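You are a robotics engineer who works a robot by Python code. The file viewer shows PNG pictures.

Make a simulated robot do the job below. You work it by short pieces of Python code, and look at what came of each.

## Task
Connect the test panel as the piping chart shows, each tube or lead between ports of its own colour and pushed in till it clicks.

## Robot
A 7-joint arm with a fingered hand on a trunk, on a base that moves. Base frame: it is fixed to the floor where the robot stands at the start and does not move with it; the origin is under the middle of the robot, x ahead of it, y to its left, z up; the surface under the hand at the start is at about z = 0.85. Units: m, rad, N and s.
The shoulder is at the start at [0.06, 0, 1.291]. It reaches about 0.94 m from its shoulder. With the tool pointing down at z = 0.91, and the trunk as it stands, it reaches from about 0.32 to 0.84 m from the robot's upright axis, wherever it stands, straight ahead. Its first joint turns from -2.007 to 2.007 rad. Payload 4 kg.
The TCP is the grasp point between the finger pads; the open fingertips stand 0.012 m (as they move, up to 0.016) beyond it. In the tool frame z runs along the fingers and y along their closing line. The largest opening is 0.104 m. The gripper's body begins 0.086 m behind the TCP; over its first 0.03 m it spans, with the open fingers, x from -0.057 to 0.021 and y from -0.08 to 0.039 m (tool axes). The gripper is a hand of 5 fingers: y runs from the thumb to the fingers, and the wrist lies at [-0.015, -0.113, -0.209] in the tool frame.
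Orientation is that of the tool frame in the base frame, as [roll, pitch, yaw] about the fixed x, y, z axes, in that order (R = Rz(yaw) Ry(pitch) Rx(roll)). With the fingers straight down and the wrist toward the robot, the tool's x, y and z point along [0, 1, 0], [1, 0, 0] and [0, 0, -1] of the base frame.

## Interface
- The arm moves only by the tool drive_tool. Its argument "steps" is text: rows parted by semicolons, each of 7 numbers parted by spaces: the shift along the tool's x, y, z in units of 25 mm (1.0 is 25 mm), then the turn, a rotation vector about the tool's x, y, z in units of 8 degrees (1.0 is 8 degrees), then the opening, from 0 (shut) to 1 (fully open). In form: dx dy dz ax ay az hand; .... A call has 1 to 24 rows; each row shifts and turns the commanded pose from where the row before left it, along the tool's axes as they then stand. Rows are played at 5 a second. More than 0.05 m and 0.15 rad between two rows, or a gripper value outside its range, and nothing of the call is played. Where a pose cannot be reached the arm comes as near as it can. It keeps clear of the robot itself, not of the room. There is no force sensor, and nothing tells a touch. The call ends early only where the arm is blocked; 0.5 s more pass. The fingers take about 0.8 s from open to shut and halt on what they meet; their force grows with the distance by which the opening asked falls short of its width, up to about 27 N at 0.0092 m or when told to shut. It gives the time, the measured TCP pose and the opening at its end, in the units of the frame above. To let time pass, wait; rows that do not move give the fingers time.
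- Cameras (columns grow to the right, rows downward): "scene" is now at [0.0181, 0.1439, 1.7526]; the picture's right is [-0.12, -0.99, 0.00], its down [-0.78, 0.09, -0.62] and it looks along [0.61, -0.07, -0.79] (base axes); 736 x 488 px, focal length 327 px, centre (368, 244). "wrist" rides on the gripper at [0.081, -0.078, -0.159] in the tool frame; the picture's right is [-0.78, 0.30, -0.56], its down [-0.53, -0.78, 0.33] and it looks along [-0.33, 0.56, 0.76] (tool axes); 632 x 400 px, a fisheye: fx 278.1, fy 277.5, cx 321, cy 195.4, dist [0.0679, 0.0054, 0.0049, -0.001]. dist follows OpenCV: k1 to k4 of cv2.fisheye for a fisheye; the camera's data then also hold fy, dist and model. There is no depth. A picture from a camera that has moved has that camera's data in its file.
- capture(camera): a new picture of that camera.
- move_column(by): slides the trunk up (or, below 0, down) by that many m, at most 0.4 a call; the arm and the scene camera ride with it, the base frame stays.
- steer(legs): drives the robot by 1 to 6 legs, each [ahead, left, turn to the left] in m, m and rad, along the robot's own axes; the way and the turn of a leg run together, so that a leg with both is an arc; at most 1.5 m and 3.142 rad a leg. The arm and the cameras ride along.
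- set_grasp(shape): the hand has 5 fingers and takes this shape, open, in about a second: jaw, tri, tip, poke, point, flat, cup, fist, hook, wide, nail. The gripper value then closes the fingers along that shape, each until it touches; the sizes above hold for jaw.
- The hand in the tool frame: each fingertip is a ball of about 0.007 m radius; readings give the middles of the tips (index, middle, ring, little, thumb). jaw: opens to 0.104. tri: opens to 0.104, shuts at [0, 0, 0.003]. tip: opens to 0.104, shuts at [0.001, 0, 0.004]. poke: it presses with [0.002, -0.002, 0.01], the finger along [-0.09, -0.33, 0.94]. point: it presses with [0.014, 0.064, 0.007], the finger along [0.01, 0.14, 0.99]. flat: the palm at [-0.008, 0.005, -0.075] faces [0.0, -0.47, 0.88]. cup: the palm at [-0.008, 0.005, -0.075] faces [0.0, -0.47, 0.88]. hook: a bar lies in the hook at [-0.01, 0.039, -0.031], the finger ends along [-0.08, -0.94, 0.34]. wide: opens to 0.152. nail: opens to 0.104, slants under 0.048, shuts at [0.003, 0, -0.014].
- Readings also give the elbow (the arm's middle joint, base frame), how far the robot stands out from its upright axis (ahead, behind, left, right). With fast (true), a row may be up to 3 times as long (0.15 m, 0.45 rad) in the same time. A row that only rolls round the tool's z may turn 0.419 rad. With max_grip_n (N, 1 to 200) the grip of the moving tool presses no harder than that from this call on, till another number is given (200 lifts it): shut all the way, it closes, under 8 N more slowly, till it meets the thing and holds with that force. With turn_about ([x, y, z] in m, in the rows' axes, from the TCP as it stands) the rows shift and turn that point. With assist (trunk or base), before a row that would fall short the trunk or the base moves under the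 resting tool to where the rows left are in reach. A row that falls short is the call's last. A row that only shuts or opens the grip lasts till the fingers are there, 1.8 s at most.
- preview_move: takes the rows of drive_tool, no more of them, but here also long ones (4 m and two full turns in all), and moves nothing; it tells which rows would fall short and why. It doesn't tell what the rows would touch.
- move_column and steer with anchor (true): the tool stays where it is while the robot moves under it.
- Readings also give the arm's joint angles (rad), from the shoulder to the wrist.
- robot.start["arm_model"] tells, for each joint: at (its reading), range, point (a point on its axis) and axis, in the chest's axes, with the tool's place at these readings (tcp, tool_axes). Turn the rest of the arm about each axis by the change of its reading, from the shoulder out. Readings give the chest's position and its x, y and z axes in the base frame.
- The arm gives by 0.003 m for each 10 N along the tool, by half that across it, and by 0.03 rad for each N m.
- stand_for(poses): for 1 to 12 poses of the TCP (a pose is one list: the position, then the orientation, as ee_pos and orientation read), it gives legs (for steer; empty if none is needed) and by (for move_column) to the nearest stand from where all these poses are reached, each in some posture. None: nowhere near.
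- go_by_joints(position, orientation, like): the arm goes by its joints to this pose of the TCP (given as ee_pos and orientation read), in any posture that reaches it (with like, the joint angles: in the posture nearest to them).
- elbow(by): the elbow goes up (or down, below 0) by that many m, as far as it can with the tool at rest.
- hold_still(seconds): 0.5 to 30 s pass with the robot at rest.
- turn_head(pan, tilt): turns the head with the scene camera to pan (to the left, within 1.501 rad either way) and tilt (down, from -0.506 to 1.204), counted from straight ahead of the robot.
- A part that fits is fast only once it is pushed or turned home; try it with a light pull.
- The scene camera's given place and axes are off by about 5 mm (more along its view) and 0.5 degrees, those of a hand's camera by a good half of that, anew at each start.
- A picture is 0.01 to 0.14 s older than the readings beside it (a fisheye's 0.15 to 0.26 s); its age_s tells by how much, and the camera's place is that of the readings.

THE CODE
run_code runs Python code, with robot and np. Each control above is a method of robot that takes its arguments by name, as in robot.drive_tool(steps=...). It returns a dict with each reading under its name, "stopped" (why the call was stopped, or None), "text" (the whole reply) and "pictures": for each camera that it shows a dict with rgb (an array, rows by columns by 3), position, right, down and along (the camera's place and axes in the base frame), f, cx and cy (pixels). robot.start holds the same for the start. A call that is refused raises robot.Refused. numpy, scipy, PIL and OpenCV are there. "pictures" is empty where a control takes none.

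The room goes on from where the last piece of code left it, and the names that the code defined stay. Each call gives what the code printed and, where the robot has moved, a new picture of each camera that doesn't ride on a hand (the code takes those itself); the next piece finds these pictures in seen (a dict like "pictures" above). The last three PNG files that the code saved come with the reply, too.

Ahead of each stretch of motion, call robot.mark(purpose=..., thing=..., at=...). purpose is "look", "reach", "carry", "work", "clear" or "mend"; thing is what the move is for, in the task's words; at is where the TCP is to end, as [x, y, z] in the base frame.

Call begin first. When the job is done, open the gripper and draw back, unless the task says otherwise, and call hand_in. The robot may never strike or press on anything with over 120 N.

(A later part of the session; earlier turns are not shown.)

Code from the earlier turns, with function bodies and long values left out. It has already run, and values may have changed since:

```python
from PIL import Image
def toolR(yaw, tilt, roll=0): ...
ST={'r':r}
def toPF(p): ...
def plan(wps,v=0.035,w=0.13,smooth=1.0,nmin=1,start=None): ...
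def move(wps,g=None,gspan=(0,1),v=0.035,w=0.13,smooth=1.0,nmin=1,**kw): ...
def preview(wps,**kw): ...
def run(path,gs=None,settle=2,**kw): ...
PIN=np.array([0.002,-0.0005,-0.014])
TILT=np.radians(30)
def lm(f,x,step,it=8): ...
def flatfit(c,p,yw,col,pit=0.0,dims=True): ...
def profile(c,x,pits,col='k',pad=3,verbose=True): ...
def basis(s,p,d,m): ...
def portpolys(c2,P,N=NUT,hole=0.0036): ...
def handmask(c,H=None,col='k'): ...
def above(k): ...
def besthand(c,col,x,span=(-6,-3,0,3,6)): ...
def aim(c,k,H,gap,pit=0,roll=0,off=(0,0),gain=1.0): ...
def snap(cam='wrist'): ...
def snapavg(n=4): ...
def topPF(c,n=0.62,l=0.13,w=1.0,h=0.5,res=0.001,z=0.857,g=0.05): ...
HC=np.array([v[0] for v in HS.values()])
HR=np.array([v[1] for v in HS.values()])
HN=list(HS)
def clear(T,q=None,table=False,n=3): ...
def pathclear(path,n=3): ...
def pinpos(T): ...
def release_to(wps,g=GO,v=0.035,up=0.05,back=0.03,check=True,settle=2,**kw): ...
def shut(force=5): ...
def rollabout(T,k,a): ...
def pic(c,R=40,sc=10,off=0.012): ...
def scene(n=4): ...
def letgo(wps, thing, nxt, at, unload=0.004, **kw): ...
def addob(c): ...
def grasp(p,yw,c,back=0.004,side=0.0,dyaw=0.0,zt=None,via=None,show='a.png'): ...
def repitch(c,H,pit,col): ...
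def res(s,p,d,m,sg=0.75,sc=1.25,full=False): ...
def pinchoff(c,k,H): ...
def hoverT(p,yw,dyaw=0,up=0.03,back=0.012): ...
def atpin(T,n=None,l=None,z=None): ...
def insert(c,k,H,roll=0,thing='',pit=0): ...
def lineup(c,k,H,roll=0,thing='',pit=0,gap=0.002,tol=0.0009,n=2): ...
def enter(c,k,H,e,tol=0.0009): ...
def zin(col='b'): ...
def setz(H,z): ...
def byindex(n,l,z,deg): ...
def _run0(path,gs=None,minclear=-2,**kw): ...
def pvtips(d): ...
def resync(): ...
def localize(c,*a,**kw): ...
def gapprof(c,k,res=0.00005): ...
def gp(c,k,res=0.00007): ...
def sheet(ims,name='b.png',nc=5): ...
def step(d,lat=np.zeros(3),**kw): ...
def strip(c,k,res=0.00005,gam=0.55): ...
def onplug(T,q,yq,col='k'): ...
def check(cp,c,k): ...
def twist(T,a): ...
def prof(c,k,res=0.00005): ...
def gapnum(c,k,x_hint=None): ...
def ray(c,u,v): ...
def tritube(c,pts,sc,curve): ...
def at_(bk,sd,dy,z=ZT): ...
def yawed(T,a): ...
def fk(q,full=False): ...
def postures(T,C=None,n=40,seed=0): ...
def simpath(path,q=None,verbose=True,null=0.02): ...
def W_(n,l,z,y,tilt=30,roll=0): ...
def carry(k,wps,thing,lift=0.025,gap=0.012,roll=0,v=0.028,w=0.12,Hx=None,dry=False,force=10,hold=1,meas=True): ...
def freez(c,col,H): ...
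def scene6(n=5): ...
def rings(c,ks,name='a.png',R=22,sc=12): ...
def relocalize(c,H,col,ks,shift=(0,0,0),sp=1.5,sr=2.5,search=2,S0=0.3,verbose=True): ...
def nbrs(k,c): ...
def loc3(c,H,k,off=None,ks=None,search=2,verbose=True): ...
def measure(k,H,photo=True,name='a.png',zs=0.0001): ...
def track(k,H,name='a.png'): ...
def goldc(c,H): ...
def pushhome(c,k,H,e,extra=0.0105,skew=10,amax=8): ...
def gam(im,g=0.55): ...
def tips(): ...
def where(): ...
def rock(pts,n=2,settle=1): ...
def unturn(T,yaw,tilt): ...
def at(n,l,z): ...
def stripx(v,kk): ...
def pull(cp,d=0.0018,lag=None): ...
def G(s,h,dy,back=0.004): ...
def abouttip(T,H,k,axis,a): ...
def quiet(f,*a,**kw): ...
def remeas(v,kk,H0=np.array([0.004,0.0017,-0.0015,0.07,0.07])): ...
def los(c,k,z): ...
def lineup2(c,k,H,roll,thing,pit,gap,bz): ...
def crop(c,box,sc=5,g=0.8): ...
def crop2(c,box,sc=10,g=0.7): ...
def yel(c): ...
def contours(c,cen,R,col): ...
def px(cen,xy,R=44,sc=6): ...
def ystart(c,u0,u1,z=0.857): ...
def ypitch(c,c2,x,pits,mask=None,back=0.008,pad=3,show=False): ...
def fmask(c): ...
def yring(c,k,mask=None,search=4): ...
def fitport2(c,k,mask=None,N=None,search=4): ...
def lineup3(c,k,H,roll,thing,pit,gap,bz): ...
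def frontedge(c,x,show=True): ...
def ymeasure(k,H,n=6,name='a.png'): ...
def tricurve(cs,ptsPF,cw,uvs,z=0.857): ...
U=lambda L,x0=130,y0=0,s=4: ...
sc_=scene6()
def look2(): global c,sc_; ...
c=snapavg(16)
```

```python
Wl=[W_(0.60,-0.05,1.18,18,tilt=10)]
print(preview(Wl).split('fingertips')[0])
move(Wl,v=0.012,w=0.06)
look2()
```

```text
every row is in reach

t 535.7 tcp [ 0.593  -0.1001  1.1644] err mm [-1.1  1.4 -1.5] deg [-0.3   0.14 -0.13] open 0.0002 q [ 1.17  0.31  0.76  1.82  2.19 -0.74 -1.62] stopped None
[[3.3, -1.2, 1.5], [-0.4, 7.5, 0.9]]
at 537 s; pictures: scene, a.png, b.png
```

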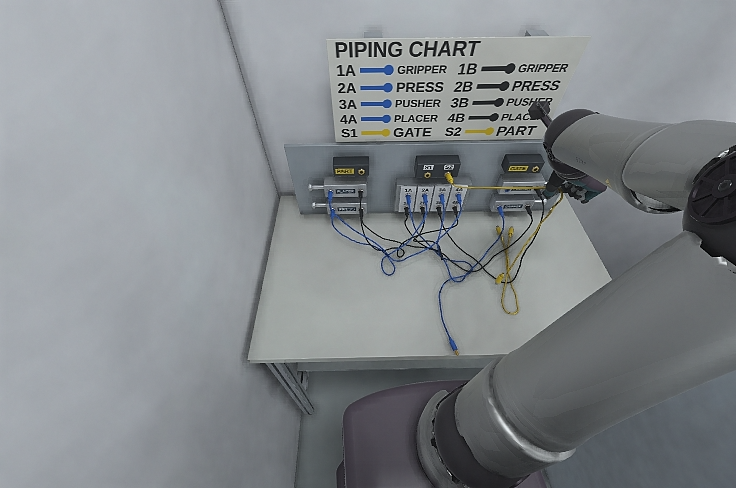

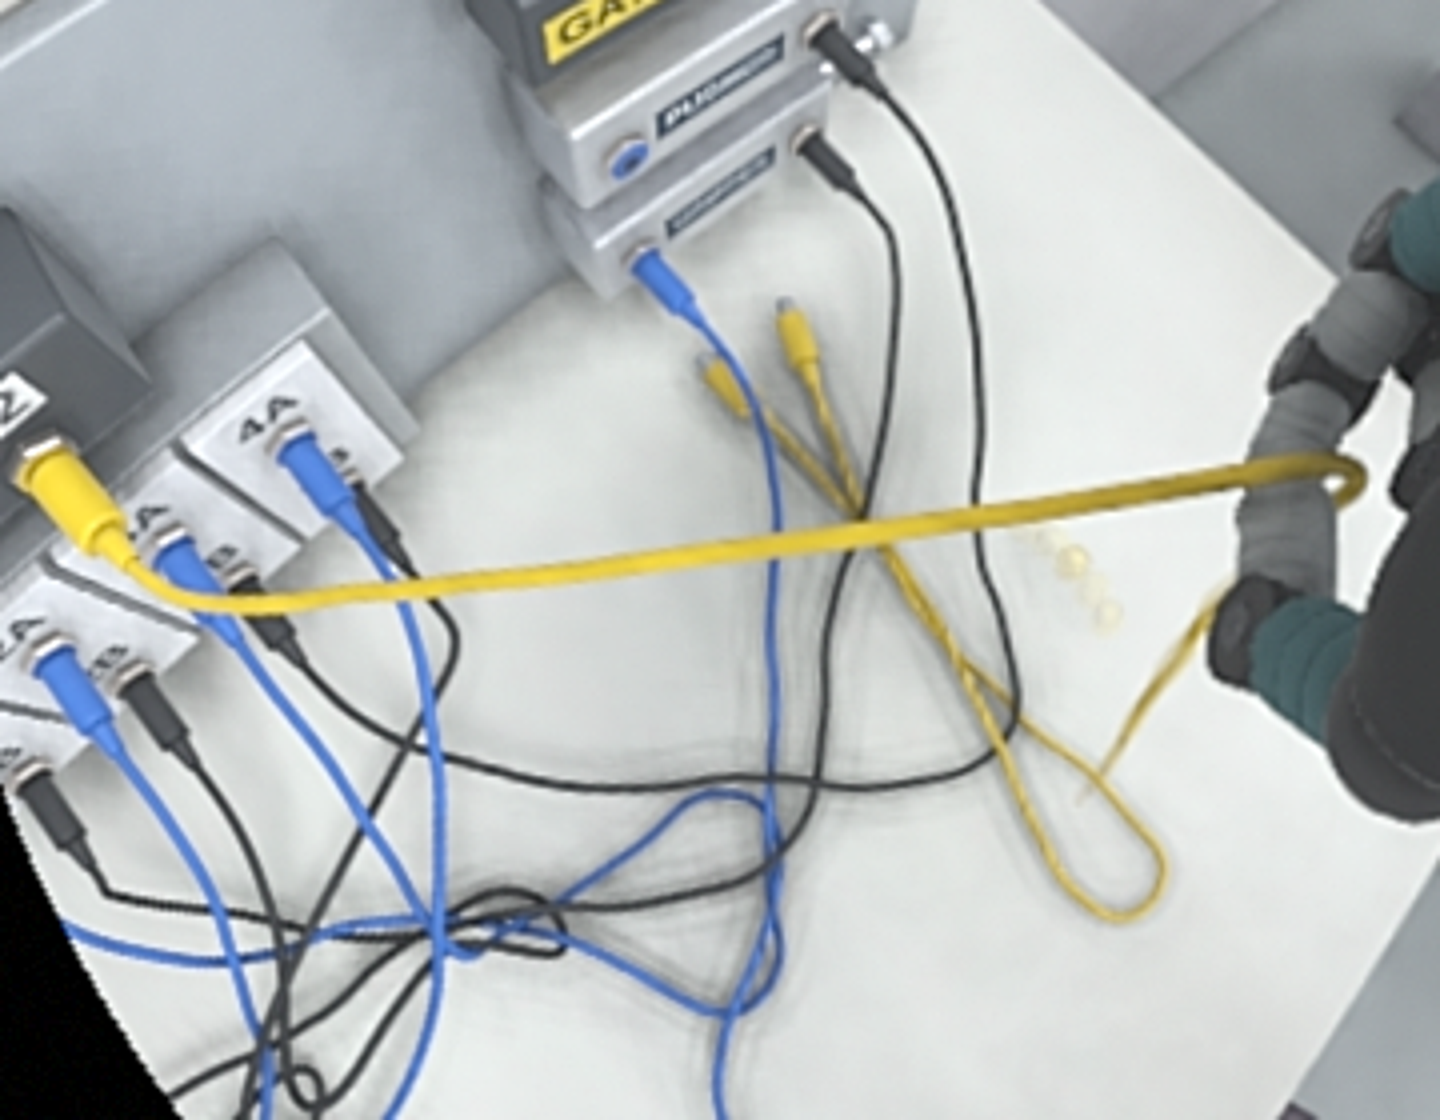

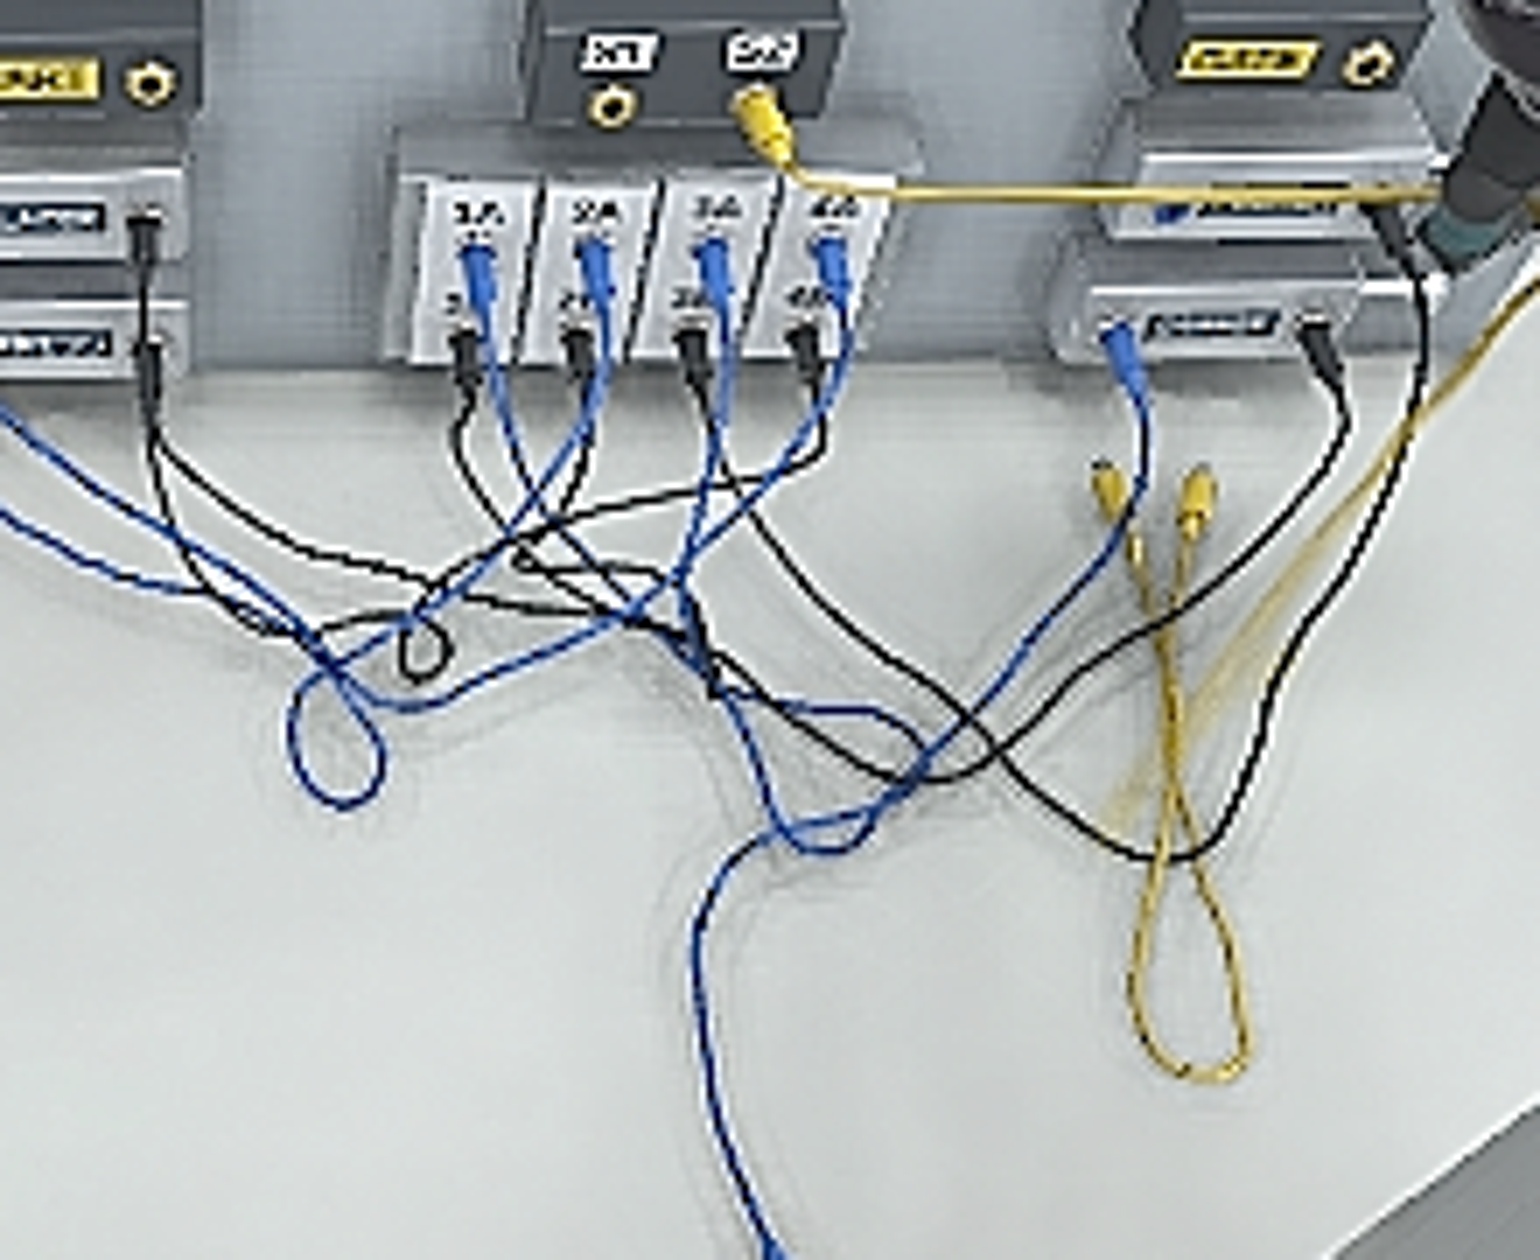

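```python
sc_=scene6();topPF(sc_,n=0.63,l=0.12,w=0.8,h=0.54,res=0.00056).save('a.png')
c=snap();Image.fromarray(c['rgb']).resize((1264,800)).save('b.png')
```

```text
at 543 s; pictures: a.png, b.png
```

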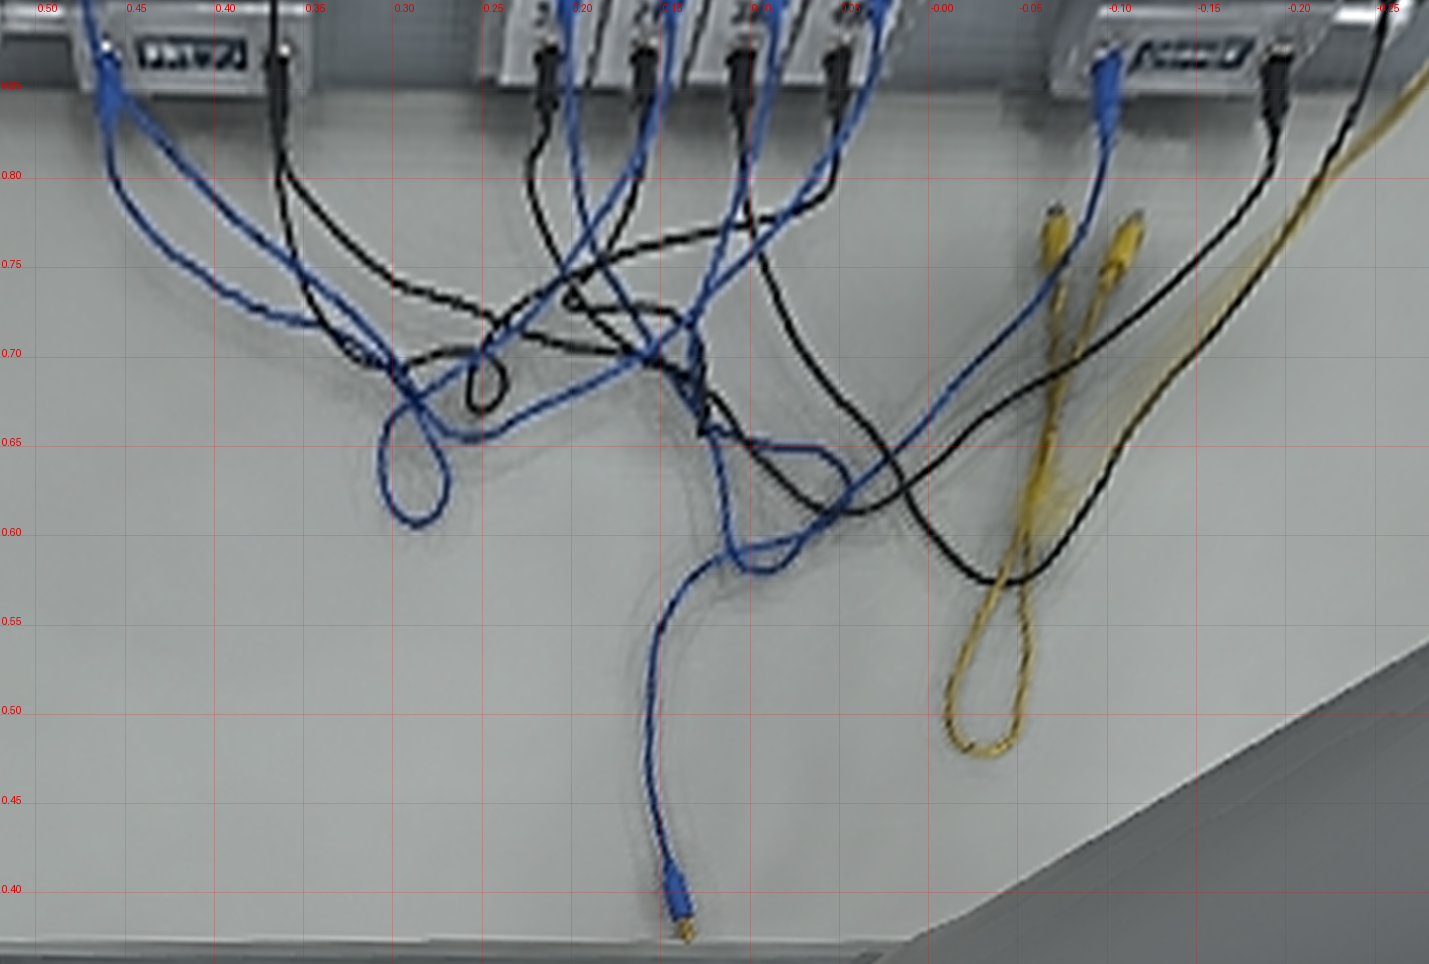

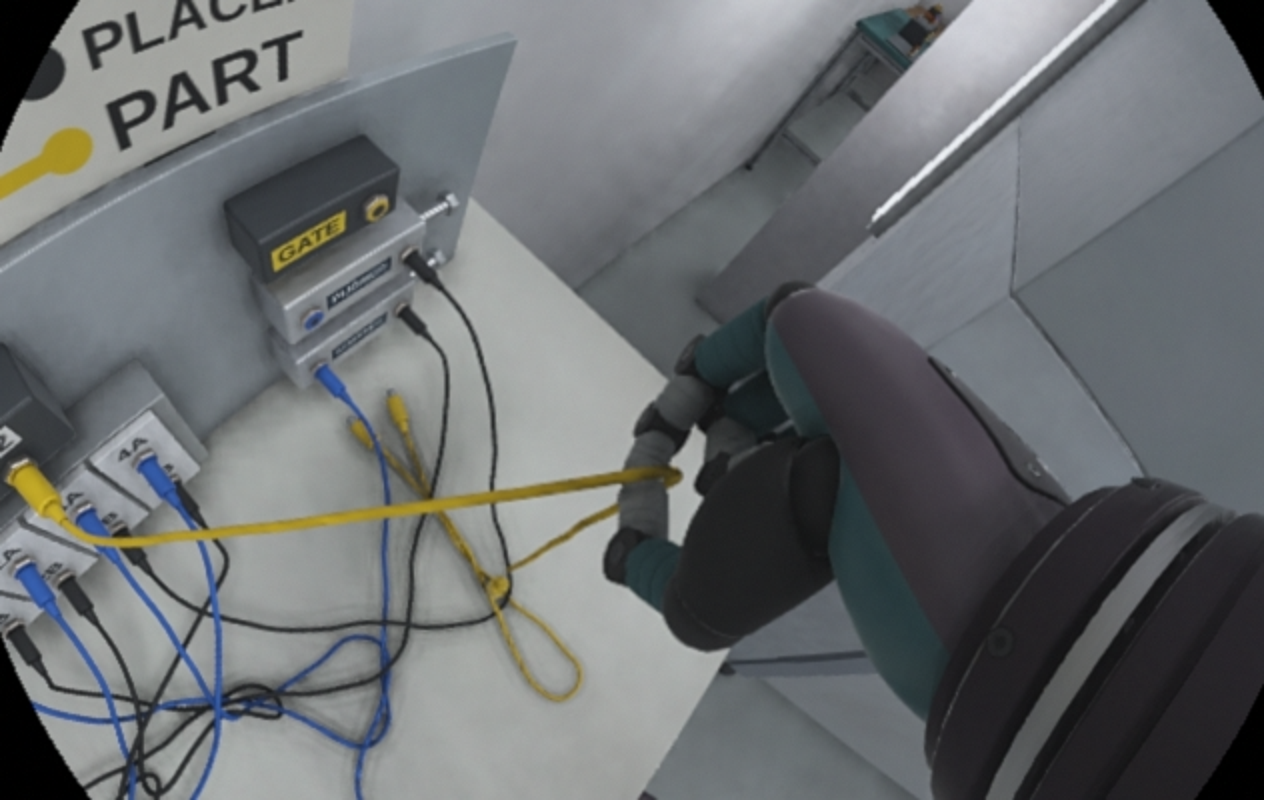

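```python
print(robot.start['arm_model']['range'])
Wl=[W_(0.555,0.10,1.172,12,tilt=10),W_(0.535,0.26,1.15,12,tilt=10),W_(0.53,0.315,1.112,15,tilt=10),W_(0.545,0.265,1.03,22,tilt=14),W_(0.57,0.205,0.93,35,tilt=20)]
print(preview(Wl).split('fingertips')[0]);pth=plan(Wl,v=0.02,w=0.08,smooth=1.0);qs=simpath(pth[::2])
```

```text
[[-1.95477, 1.95477], [-0.31416, 2.70526], [-2.56563, 2.56563], [0.03491, 2.6529], [-2.86234, 2.86234], [-2.00713, 2.00713], [-3.00197, 3.00197]]
every row is in reach

[ 0.597 -0.041  1.18 ] [ 1.07  0.28  0.65  1.83  2.24 -0.71 -1.63] dq 0.11 err 0.0000 [(212, 'chart', 'cam')]
[ 0.587 -0.006  1.178] [ 0.9   0.2   0.52  1.9   2.28 -0.72 -1.55] dq 0.17 err 0.0000 [(220, 'chart', 'cam')]
[0.575 0.032 1.176] [ 0.71  0.13  0.41  1.97  2.3  -0.76 -1.46] dq 0.19 err 0.0000 [(229, 'chart', 'cam')]
[0.564 0.069 1.174] [ 0.52  0.09  0.31  2.02  2.31 -0.82 -1.35] dq 0.19 err 0.0000 [(238, 'chart', 'cam')]
[0.555 0.107 1.171] [ 0.36  0.06  0.26  2.06  2.32 -0.89 -1.24] dq 0.16 err 0.0000 [(242, 'plugS2', 'iDIP')]
[0.549 0.146 1.166] [ 0.22  0.06  0.25  2.08  2.32 -0.95 -1.14] dq 0.14 err 0.0000 [(242, 'plugS2', 'iDIP')]
[0.544 0.184 1.16 ] [ 0.11  0.07  0.26  2.08  2.32 -1.01 -1.03] dq 0.11 err 0.0000 [(245, 'plugS2', 'iDIP')]
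[0.54  0.223 1.155] [ 0.02  0.1   0.3   2.07  2.33 -1.08 -0.93] dq 0.10 err 0.0000 [(253, 'plugS2', 'iPIP')]
[0.535 0.26  1.147] [-0.05  0.15  0.35  2.05  2.33 -1.14 -0.83] dq 0.10 err 0.0000 [(229, 'wall', 'w3')]
[0.532 0.293 1.127] [-0.09  0.22  0.4   2.04  2.31 -1.15 -0.72] dq 0.11 err 0.0000 [(198, 'wall', 'w3')]
[0.532 0.307 1.101] [-0.11  0.28  0.43  2.07  2.24 -1.11 -0.63] dq 0.09 err 0.0000 [(187, 'wall', 'w3')]
[0.538 0.288 1.068] [-0.07  0.33  0.4   2.14  2.1  -0.98 -0.54] dq 0.14 err 0.0000 [(212, 'wall', 'w3')]
[0.544 0.268 1.035] [-0.05  0.4   0.35  2.21  1.9  -0.85 -0.41] dq 0.19 err 0.0000 [(222, 'plug1A', 'iPIP')]
[0.552 0.248 1.002] [-0.06  0.48  0.25  2.26  1.63 -0.72 -0.23] dq 0.27 err 0.0000 [(203, 'plug1A', 'iPIP')]
[0.56  0.228 0.969] [-0.07  0.58  0.12  2.29  1.27 -0.63  0.03] dq 0.36 err 0.0000 [(187, 'plug2A', 'iPIP')]
[0.568 0.21  0.938] [-0.03  0.69  0.04  2.29  0.88 -0.62  0.32] dq 0.39 err 0.0000 [(176, 'plug2A', 'iPIP')]
at 547 s; pictures: scene
```

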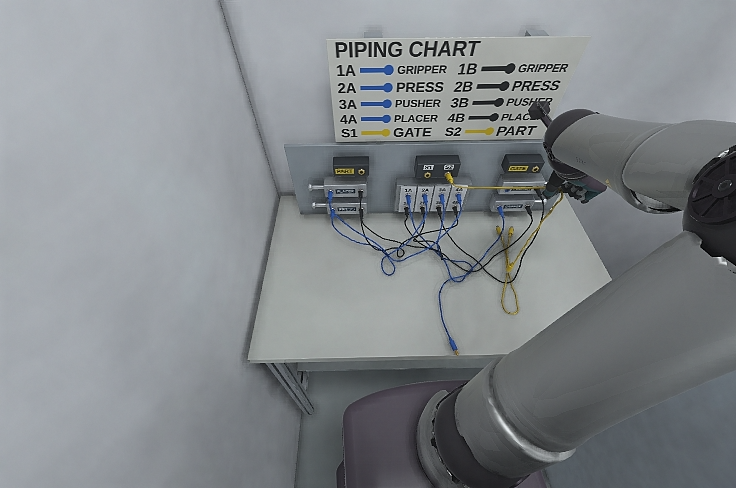

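```python
Wl=[W_(0.558,0.10,1.172,12,tilt=10),W_(0.545,0.24,1.155,12,tilt=10),W_(0.538,0.29,1.12,15,tilt=10),W_(0.548,0.25,1.04,22,tilt=14),W_(0.572,0.195,0.94,35,tilt=20)]
robot.mark(purpose='carry',thing='yellow lead (lay its freed plug on the clear table)',at=Wl[-1][:3,3].tolist())
move(Wl,v=0.02,w=0.08,smooth=1.0)
c=snapavg(3);Image.fromarray(c['rgb']).resize((1264,800),Image.LANCZOS).save('b.png')
sc_=scene6();topPF(sc_,n=0.63,l=0.12,w=0.8,h=0.54,res=0.00056).save('a.png')
```

```text
t 553.8 tcp [0.5889 0.1489 0.9275] err mm [-0.4  2.5  1.3] deg [-0.19  0.16 -0.33] open 0.0002 q [ 0.56  0.8   0.61  2.3   0.9  -0.9  -0.03] stopped None
at 555 s; pictures: scene, b.png, a.png
```

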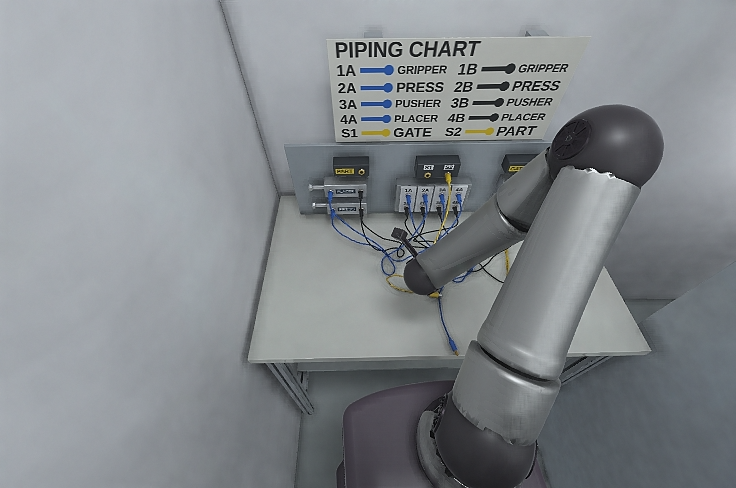

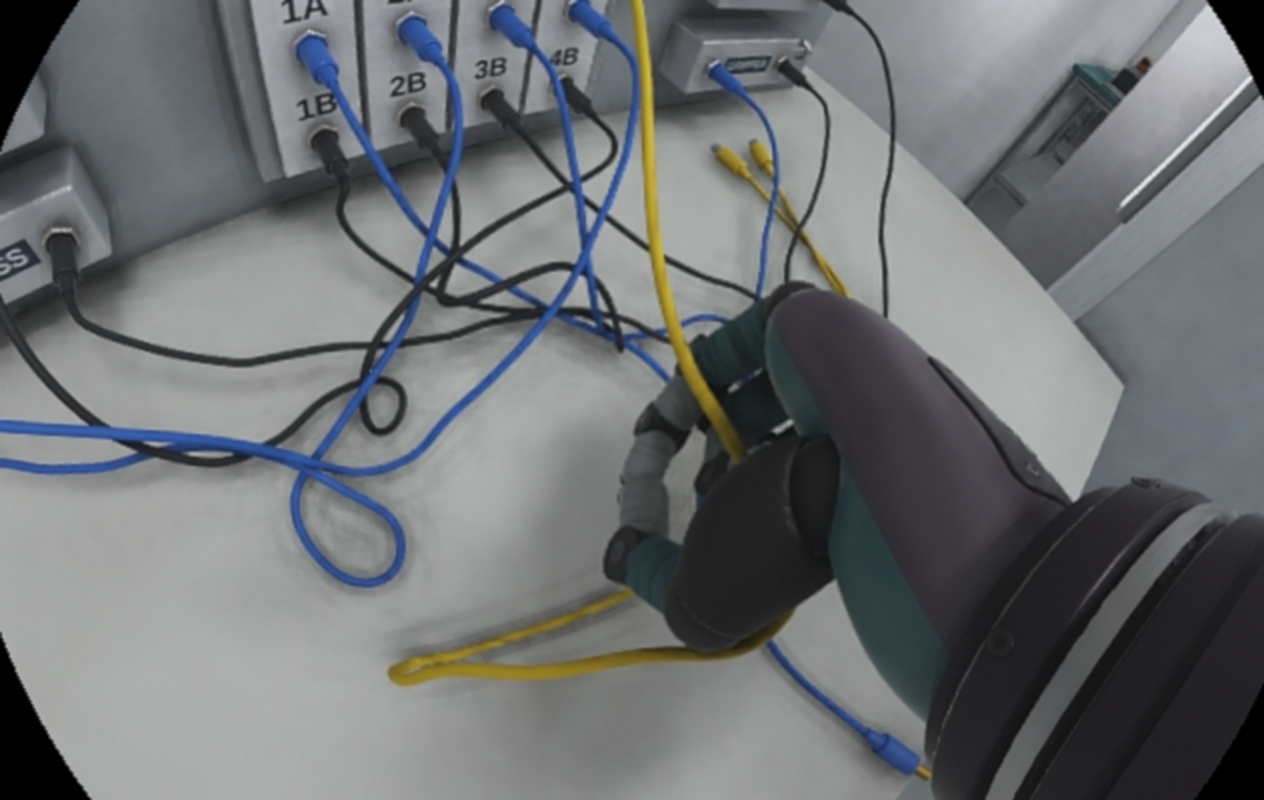

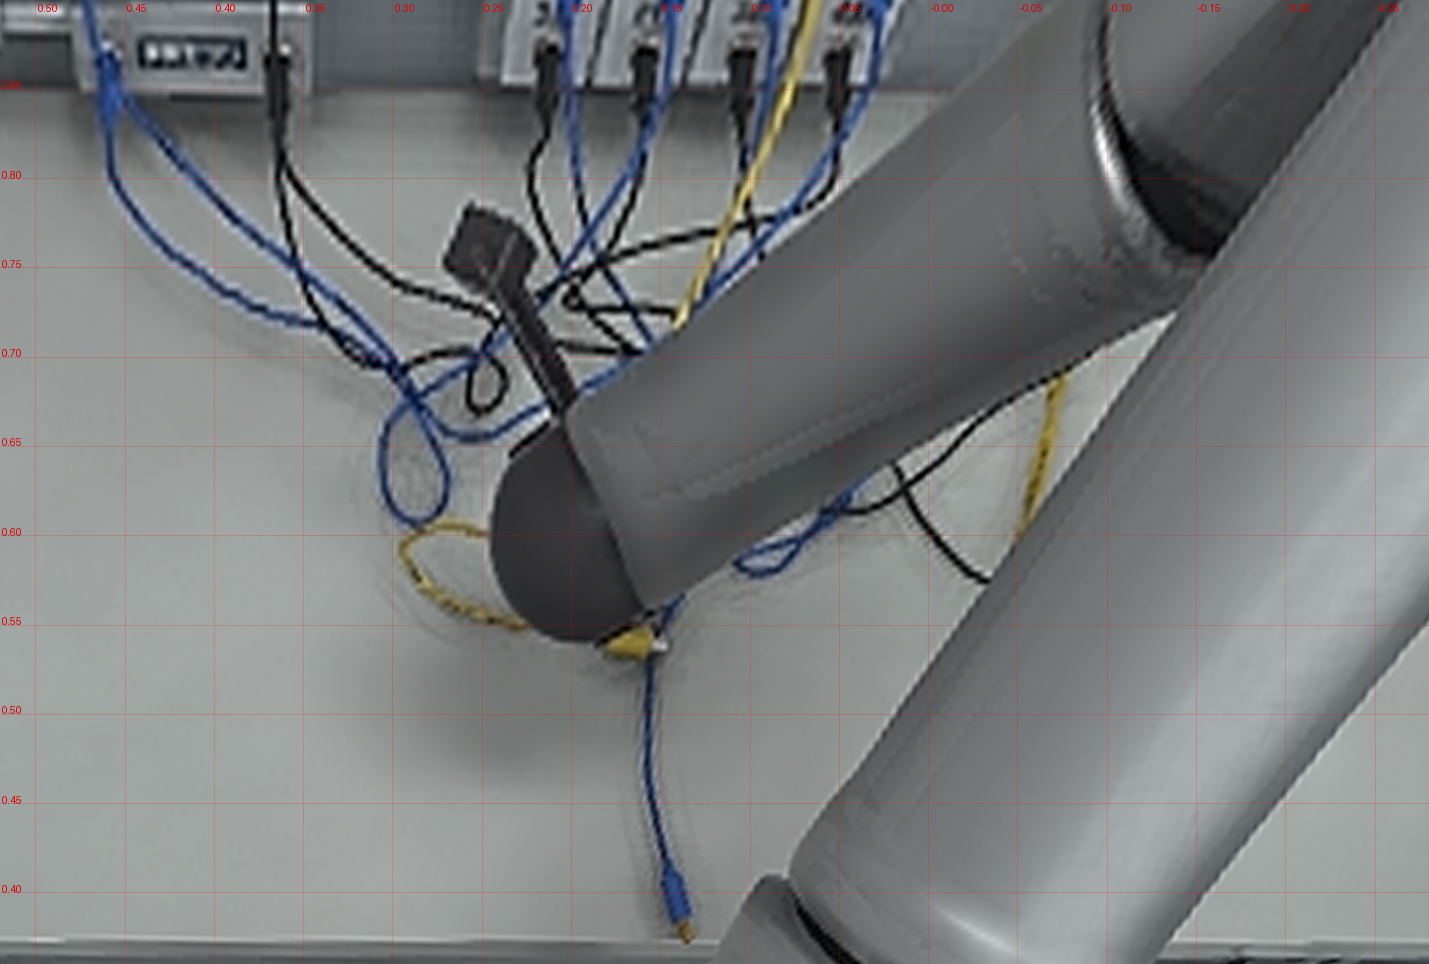

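```python
for yw_,tl,rl in [(-60,30,0),(-80,30,0),(-100,30,0),(-100,22,0),(-100,22,10)]:
    t=preview([W_(0.56,0.2,0.95,0),W_(0.55,0.19,0.92,yw_/2,tl,rl),W_(0.54,0.172,0.857,yw_,tl,rl)]).split('fingertips')[0];print(yw_,tl,rl,t[:600])
```

```text
-60 30 0 every row is in reach

-80 30 0 every row is in reach

-100 30 0 every row is in reach

-100 22 0 every row is in reach

-100 22 10 every row is in reach
at 557 s; pictures: scene
```

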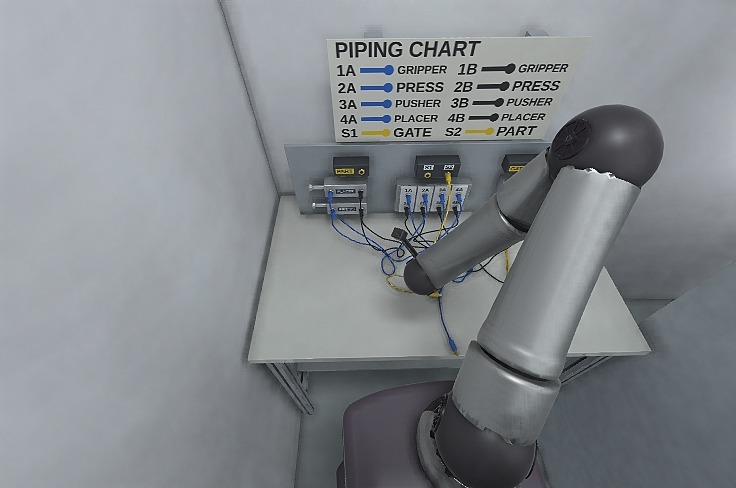

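```python
postures(W_(0.54,0.172,0.857,-100))
qs=simpath(plan([W_(0.56,0.2,0.95,0),W_(0.55,0.19,0.92,-50),W_(0.54,0.172,0.857,-100)],w=0.14)[::2])
print(np.round(toPF(ST['r']['elbow']),2) if 'elbow' in ST['r'] else ST['r'].keys())
```

```text
[ 0.1   1.22  0.16  1.37 -0.38  1.37 -2.45] margin 0.55 elbow [0.49 0.21 1.31] [(66, 'plug1A', 'w3')]
   [ 0.24  1.26  0.37  1.37  2.58 -1.43  0.81] margin 0.28 elbow [0.49 0.17 1.3 ] [(66, 'plug1A', 'w3')]
   [-0.47  1.39 -0.73  1.37 -2.67 -1.4   0.11] margin 0.19 elbow [0.45 0.4  1.26] [(66, 'plug1A', 'w3')]
   [ 0.63  1.61  1.08  1.37 -1.2   1.84 -2.  ] margin 0.17 elbow [0.46 0.04 1.18] [(66, 'plug1A', 'w3')]
[0.571 0.195 0.941] [ 0.41  0.76  0.46  2.29  0.91 -0.84  0.1 ] dq 0.15 err 0.0000 [(176, 'plug2A', 'iPIP')]
[0.566 0.197 0.945] [ 0.22  0.75  0.38  2.27  1.13 -0.91  0.3 ] dq 0.22 err 0.0000 [(194, 'plug2A', 'iPIP')]
[0.561 0.199 0.948] [ 0.07  0.76  0.32  2.22  1.38 -0.96  0.43] dq 0.26 err 0.0000 [(208, 'plug2A', 'iDIP')]
[0.557 0.198 0.942] [-0.03  0.8   0.27  2.11  1.68 -1.01  0.46] dq 0.29 err 0.0000 [(207, 'plug1A', 'tIP')]
[0.554 0.195 0.933] [-0.06  0.86  0.25  1.98  1.93 -1.08  0.46] dq 0.26 err 0.0000 [(201, 'plug1B', 'tIP')]
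[0.551 0.191 0.924] [-0.04  0.93  0.25  1.84  2.14 -1.17  0.48] dq 0.21 err 0.0000 [(190, 'plug1A', 'cam')]
[0.548 0.187 0.909] [-0.01  1.01  0.25  1.7   2.31 -1.25  0.53] dq 0.17 err 0.0000 [(152, 'plugPLACb', 'w3')]
[0.545 0.182 0.89 ] [ 0.05  1.1   0.26  1.57  2.45 -1.32  0.61] dq 0.14 err 0.0000 [(115, 'plugPLACb', 'w3')]
[0.542 0.176 0.87 ] [ 0.13  1.19  0.28  1.45  2.57 -1.38  0.7 ] dq 0.12 err 0.0000 [(93, 'plugPLACb', 'w3')]
[0.54  0.172 0.857] [ 0.2   1.24  0.3   1.37  2.64 -1.41  0.78] dq 0.08 err 0.0000 [(66, 'plug1A', 'w3')]
[0.39 0.1  1.43]
at 557 s; pictures: none, as the robot has not moved
```

```python
Tu=W_(0.555,0.20,0.995,5,tilt=22)
robot.mark(purpose='clear',thing='yellow lead',at=Tu[:3,3].tolist())
T1=ST['cmd'];pth=[T1,T1]+plan([W_(0.568,0.197,0.965,28,tilt=20),Tu],v=0.02,w=0.13)
run(pth,[0.3,0.5]+[0.5]*(len(pth)-2))
c=snapavg(3);Image.fromarray(c['rgb']).resize((1264,800),Image.LANCZOS).save('b.png')
sc_=scene6();topPF(sc_,n=0.63,l=0.12,w=0.8,h=0.54,res=0.00056).save('a.png')
```

```text
t 561.1 tcp [0.5742 0.1515 0.9804] err mm [ 0.7  0.2 -0.9] deg [-0.24  0.28 -0.19] open 0.0522 q [ 0.44  0.68  0.74  2.23  1.54 -1.12  0.05] stopped None
at 561 s; pictures: scene, b.png, a.png
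```

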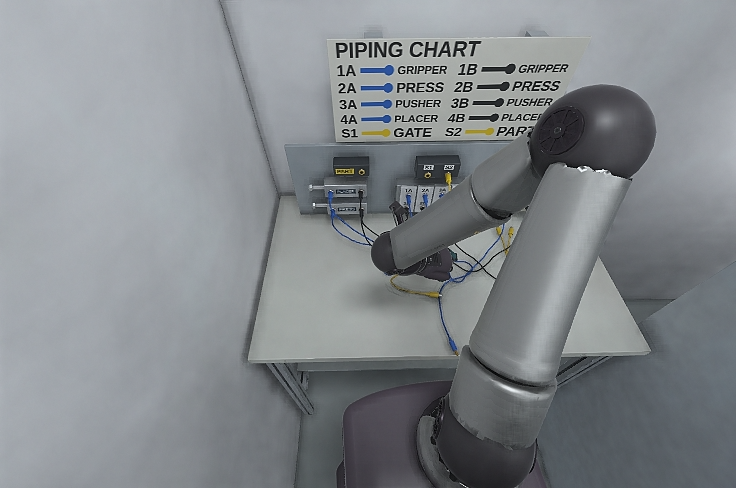

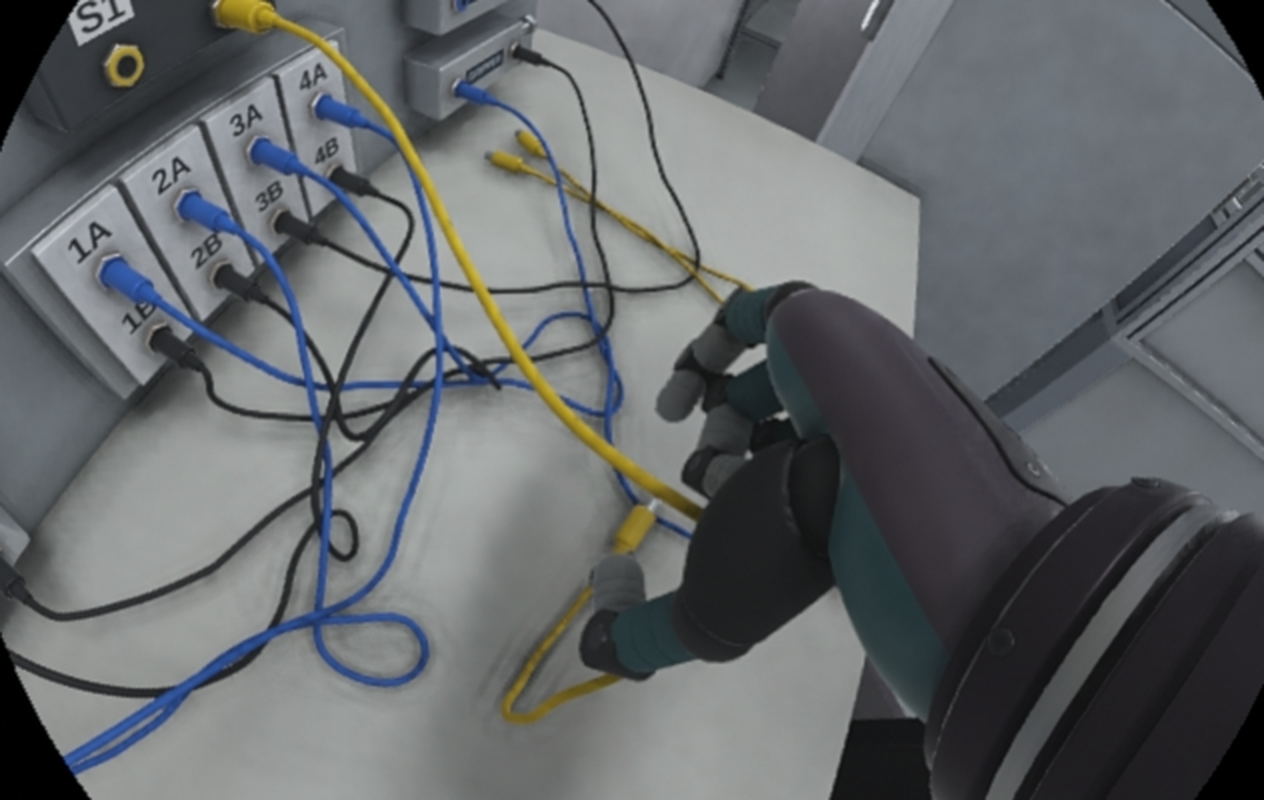

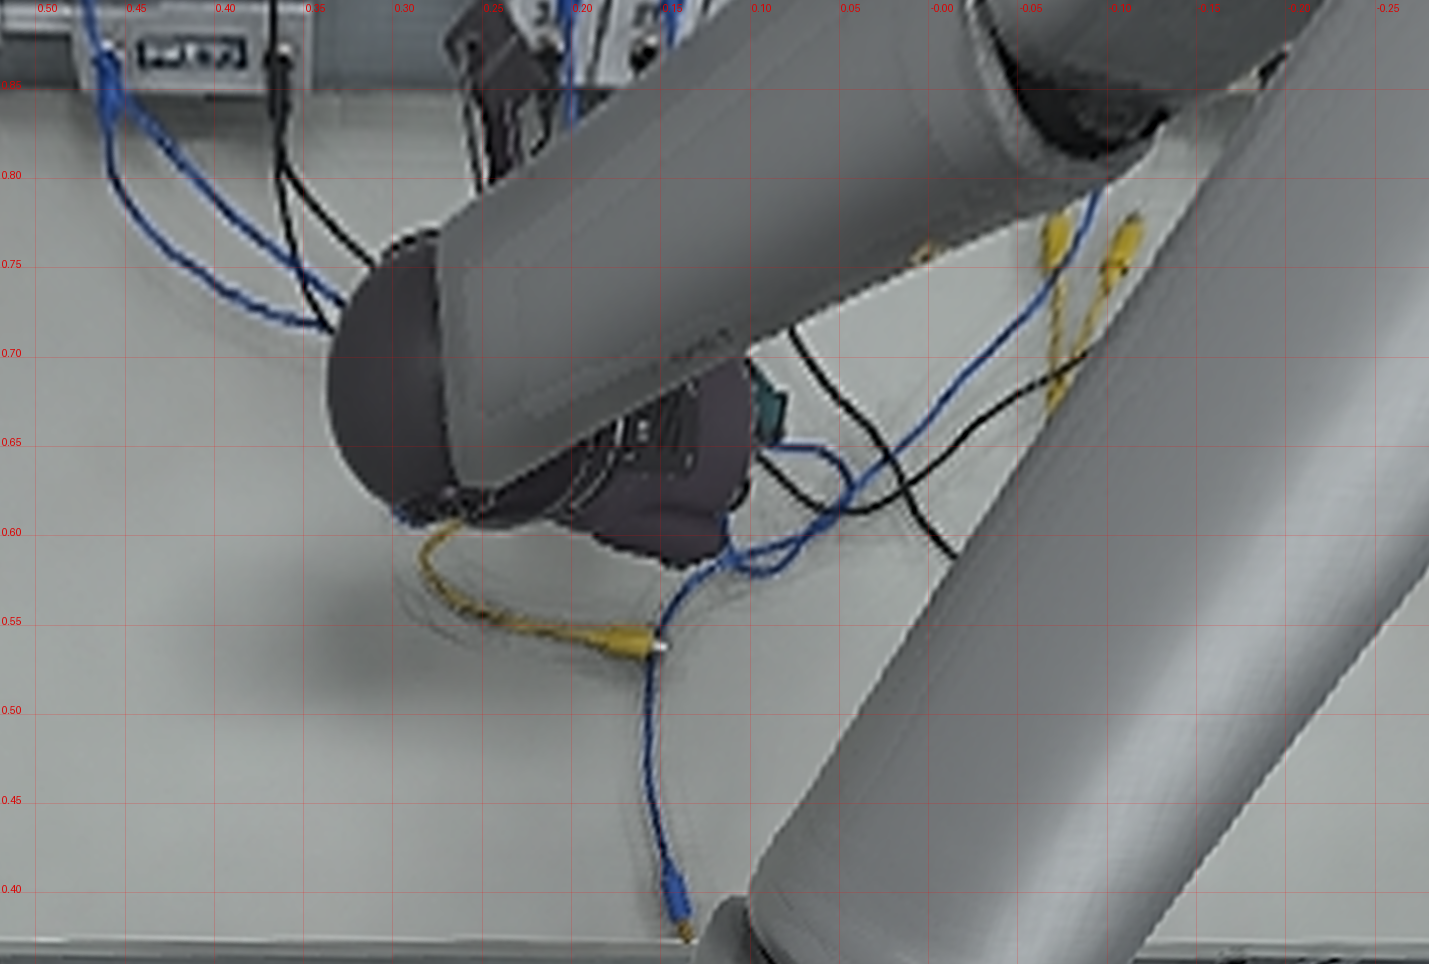

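```python
c=snapavg(10);crop2(c,(240,170,440,380),7,0.55).save('a.png');crop2(sc_,(360,220,480,320),10,0.6).save('b.png')
ft=(np.array(ST['r']['fingertips'])-PIN)@toolR(0,TILT).T;print(np.round(ft*1000))
print({n:(np.round((p_-PIN)@toolR(0,TILT).T*1000).tolist(),r_) for n,p_,r_ in zip(HN,HC,HR)})
```

```text
[[ -0. -33.  -4.]
 [-27.   4.  23.]
 [-44.   7.  23.]
 [-57.   7.  23.]
 [ -0.  33.  -2.]]
{'cam': ([-4.0, 84.0, 175.0], np.float64(0.021)), 'stalk1': ([-31.0, 94.0, 180.0], np.float64(0.009)), 'stalk2': ([-58.0, 100.0, 176.0], np.float64(0.012)), 'iDIP': ([-2.0, -30.0, 4.0], np.float64(0.0075)), 'iPIP': ([-10.0, -50.0, 19.0], np.float64(0.009)), 'iMCP': ([-24.0, -40.0, 49.0], np.float64(0.012)), 'tIP': ([-4.0, 34.0, 8.0], np.float64(0.009)), 'tMCP': ([-20.0, 44.0, 36.0], np.float64(0.014)), 'tB': ([-33.0, 30.0, 63.0], np.float64(0.019)), 'p1': ([-36.0, -18.0, 61.0], np.float64(0.02)), 'p2': ([-70.0, -12.0, 41.0], np.float64(0.02)), 'p3': ([-48.0, 20.0, 83.0], np.float64(0.021)), 'p4': ([-81.0, 20.0, 64.0], np.float64(0.021)), 'w1': ([-77.0, 60.0, 100.0], np.float64(0.04)), 'w2': ([-94.0, 84.0, 128.0], np.float64(0.043)), 'w3': ([-112.0, 112.0, 160.0], np.float64(0.052)), 'mPIP': ([-19.0, -30.0, 11.0], np.float64(0.008)), 'rPIP': ([-36.0, -26.0, 7.0], np.float64(0.008)), 'lPIP': ([-53.0, -18.0, 8.0], np.float64(0.008))}
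at 561 s; pictures: a.png, b.png
```

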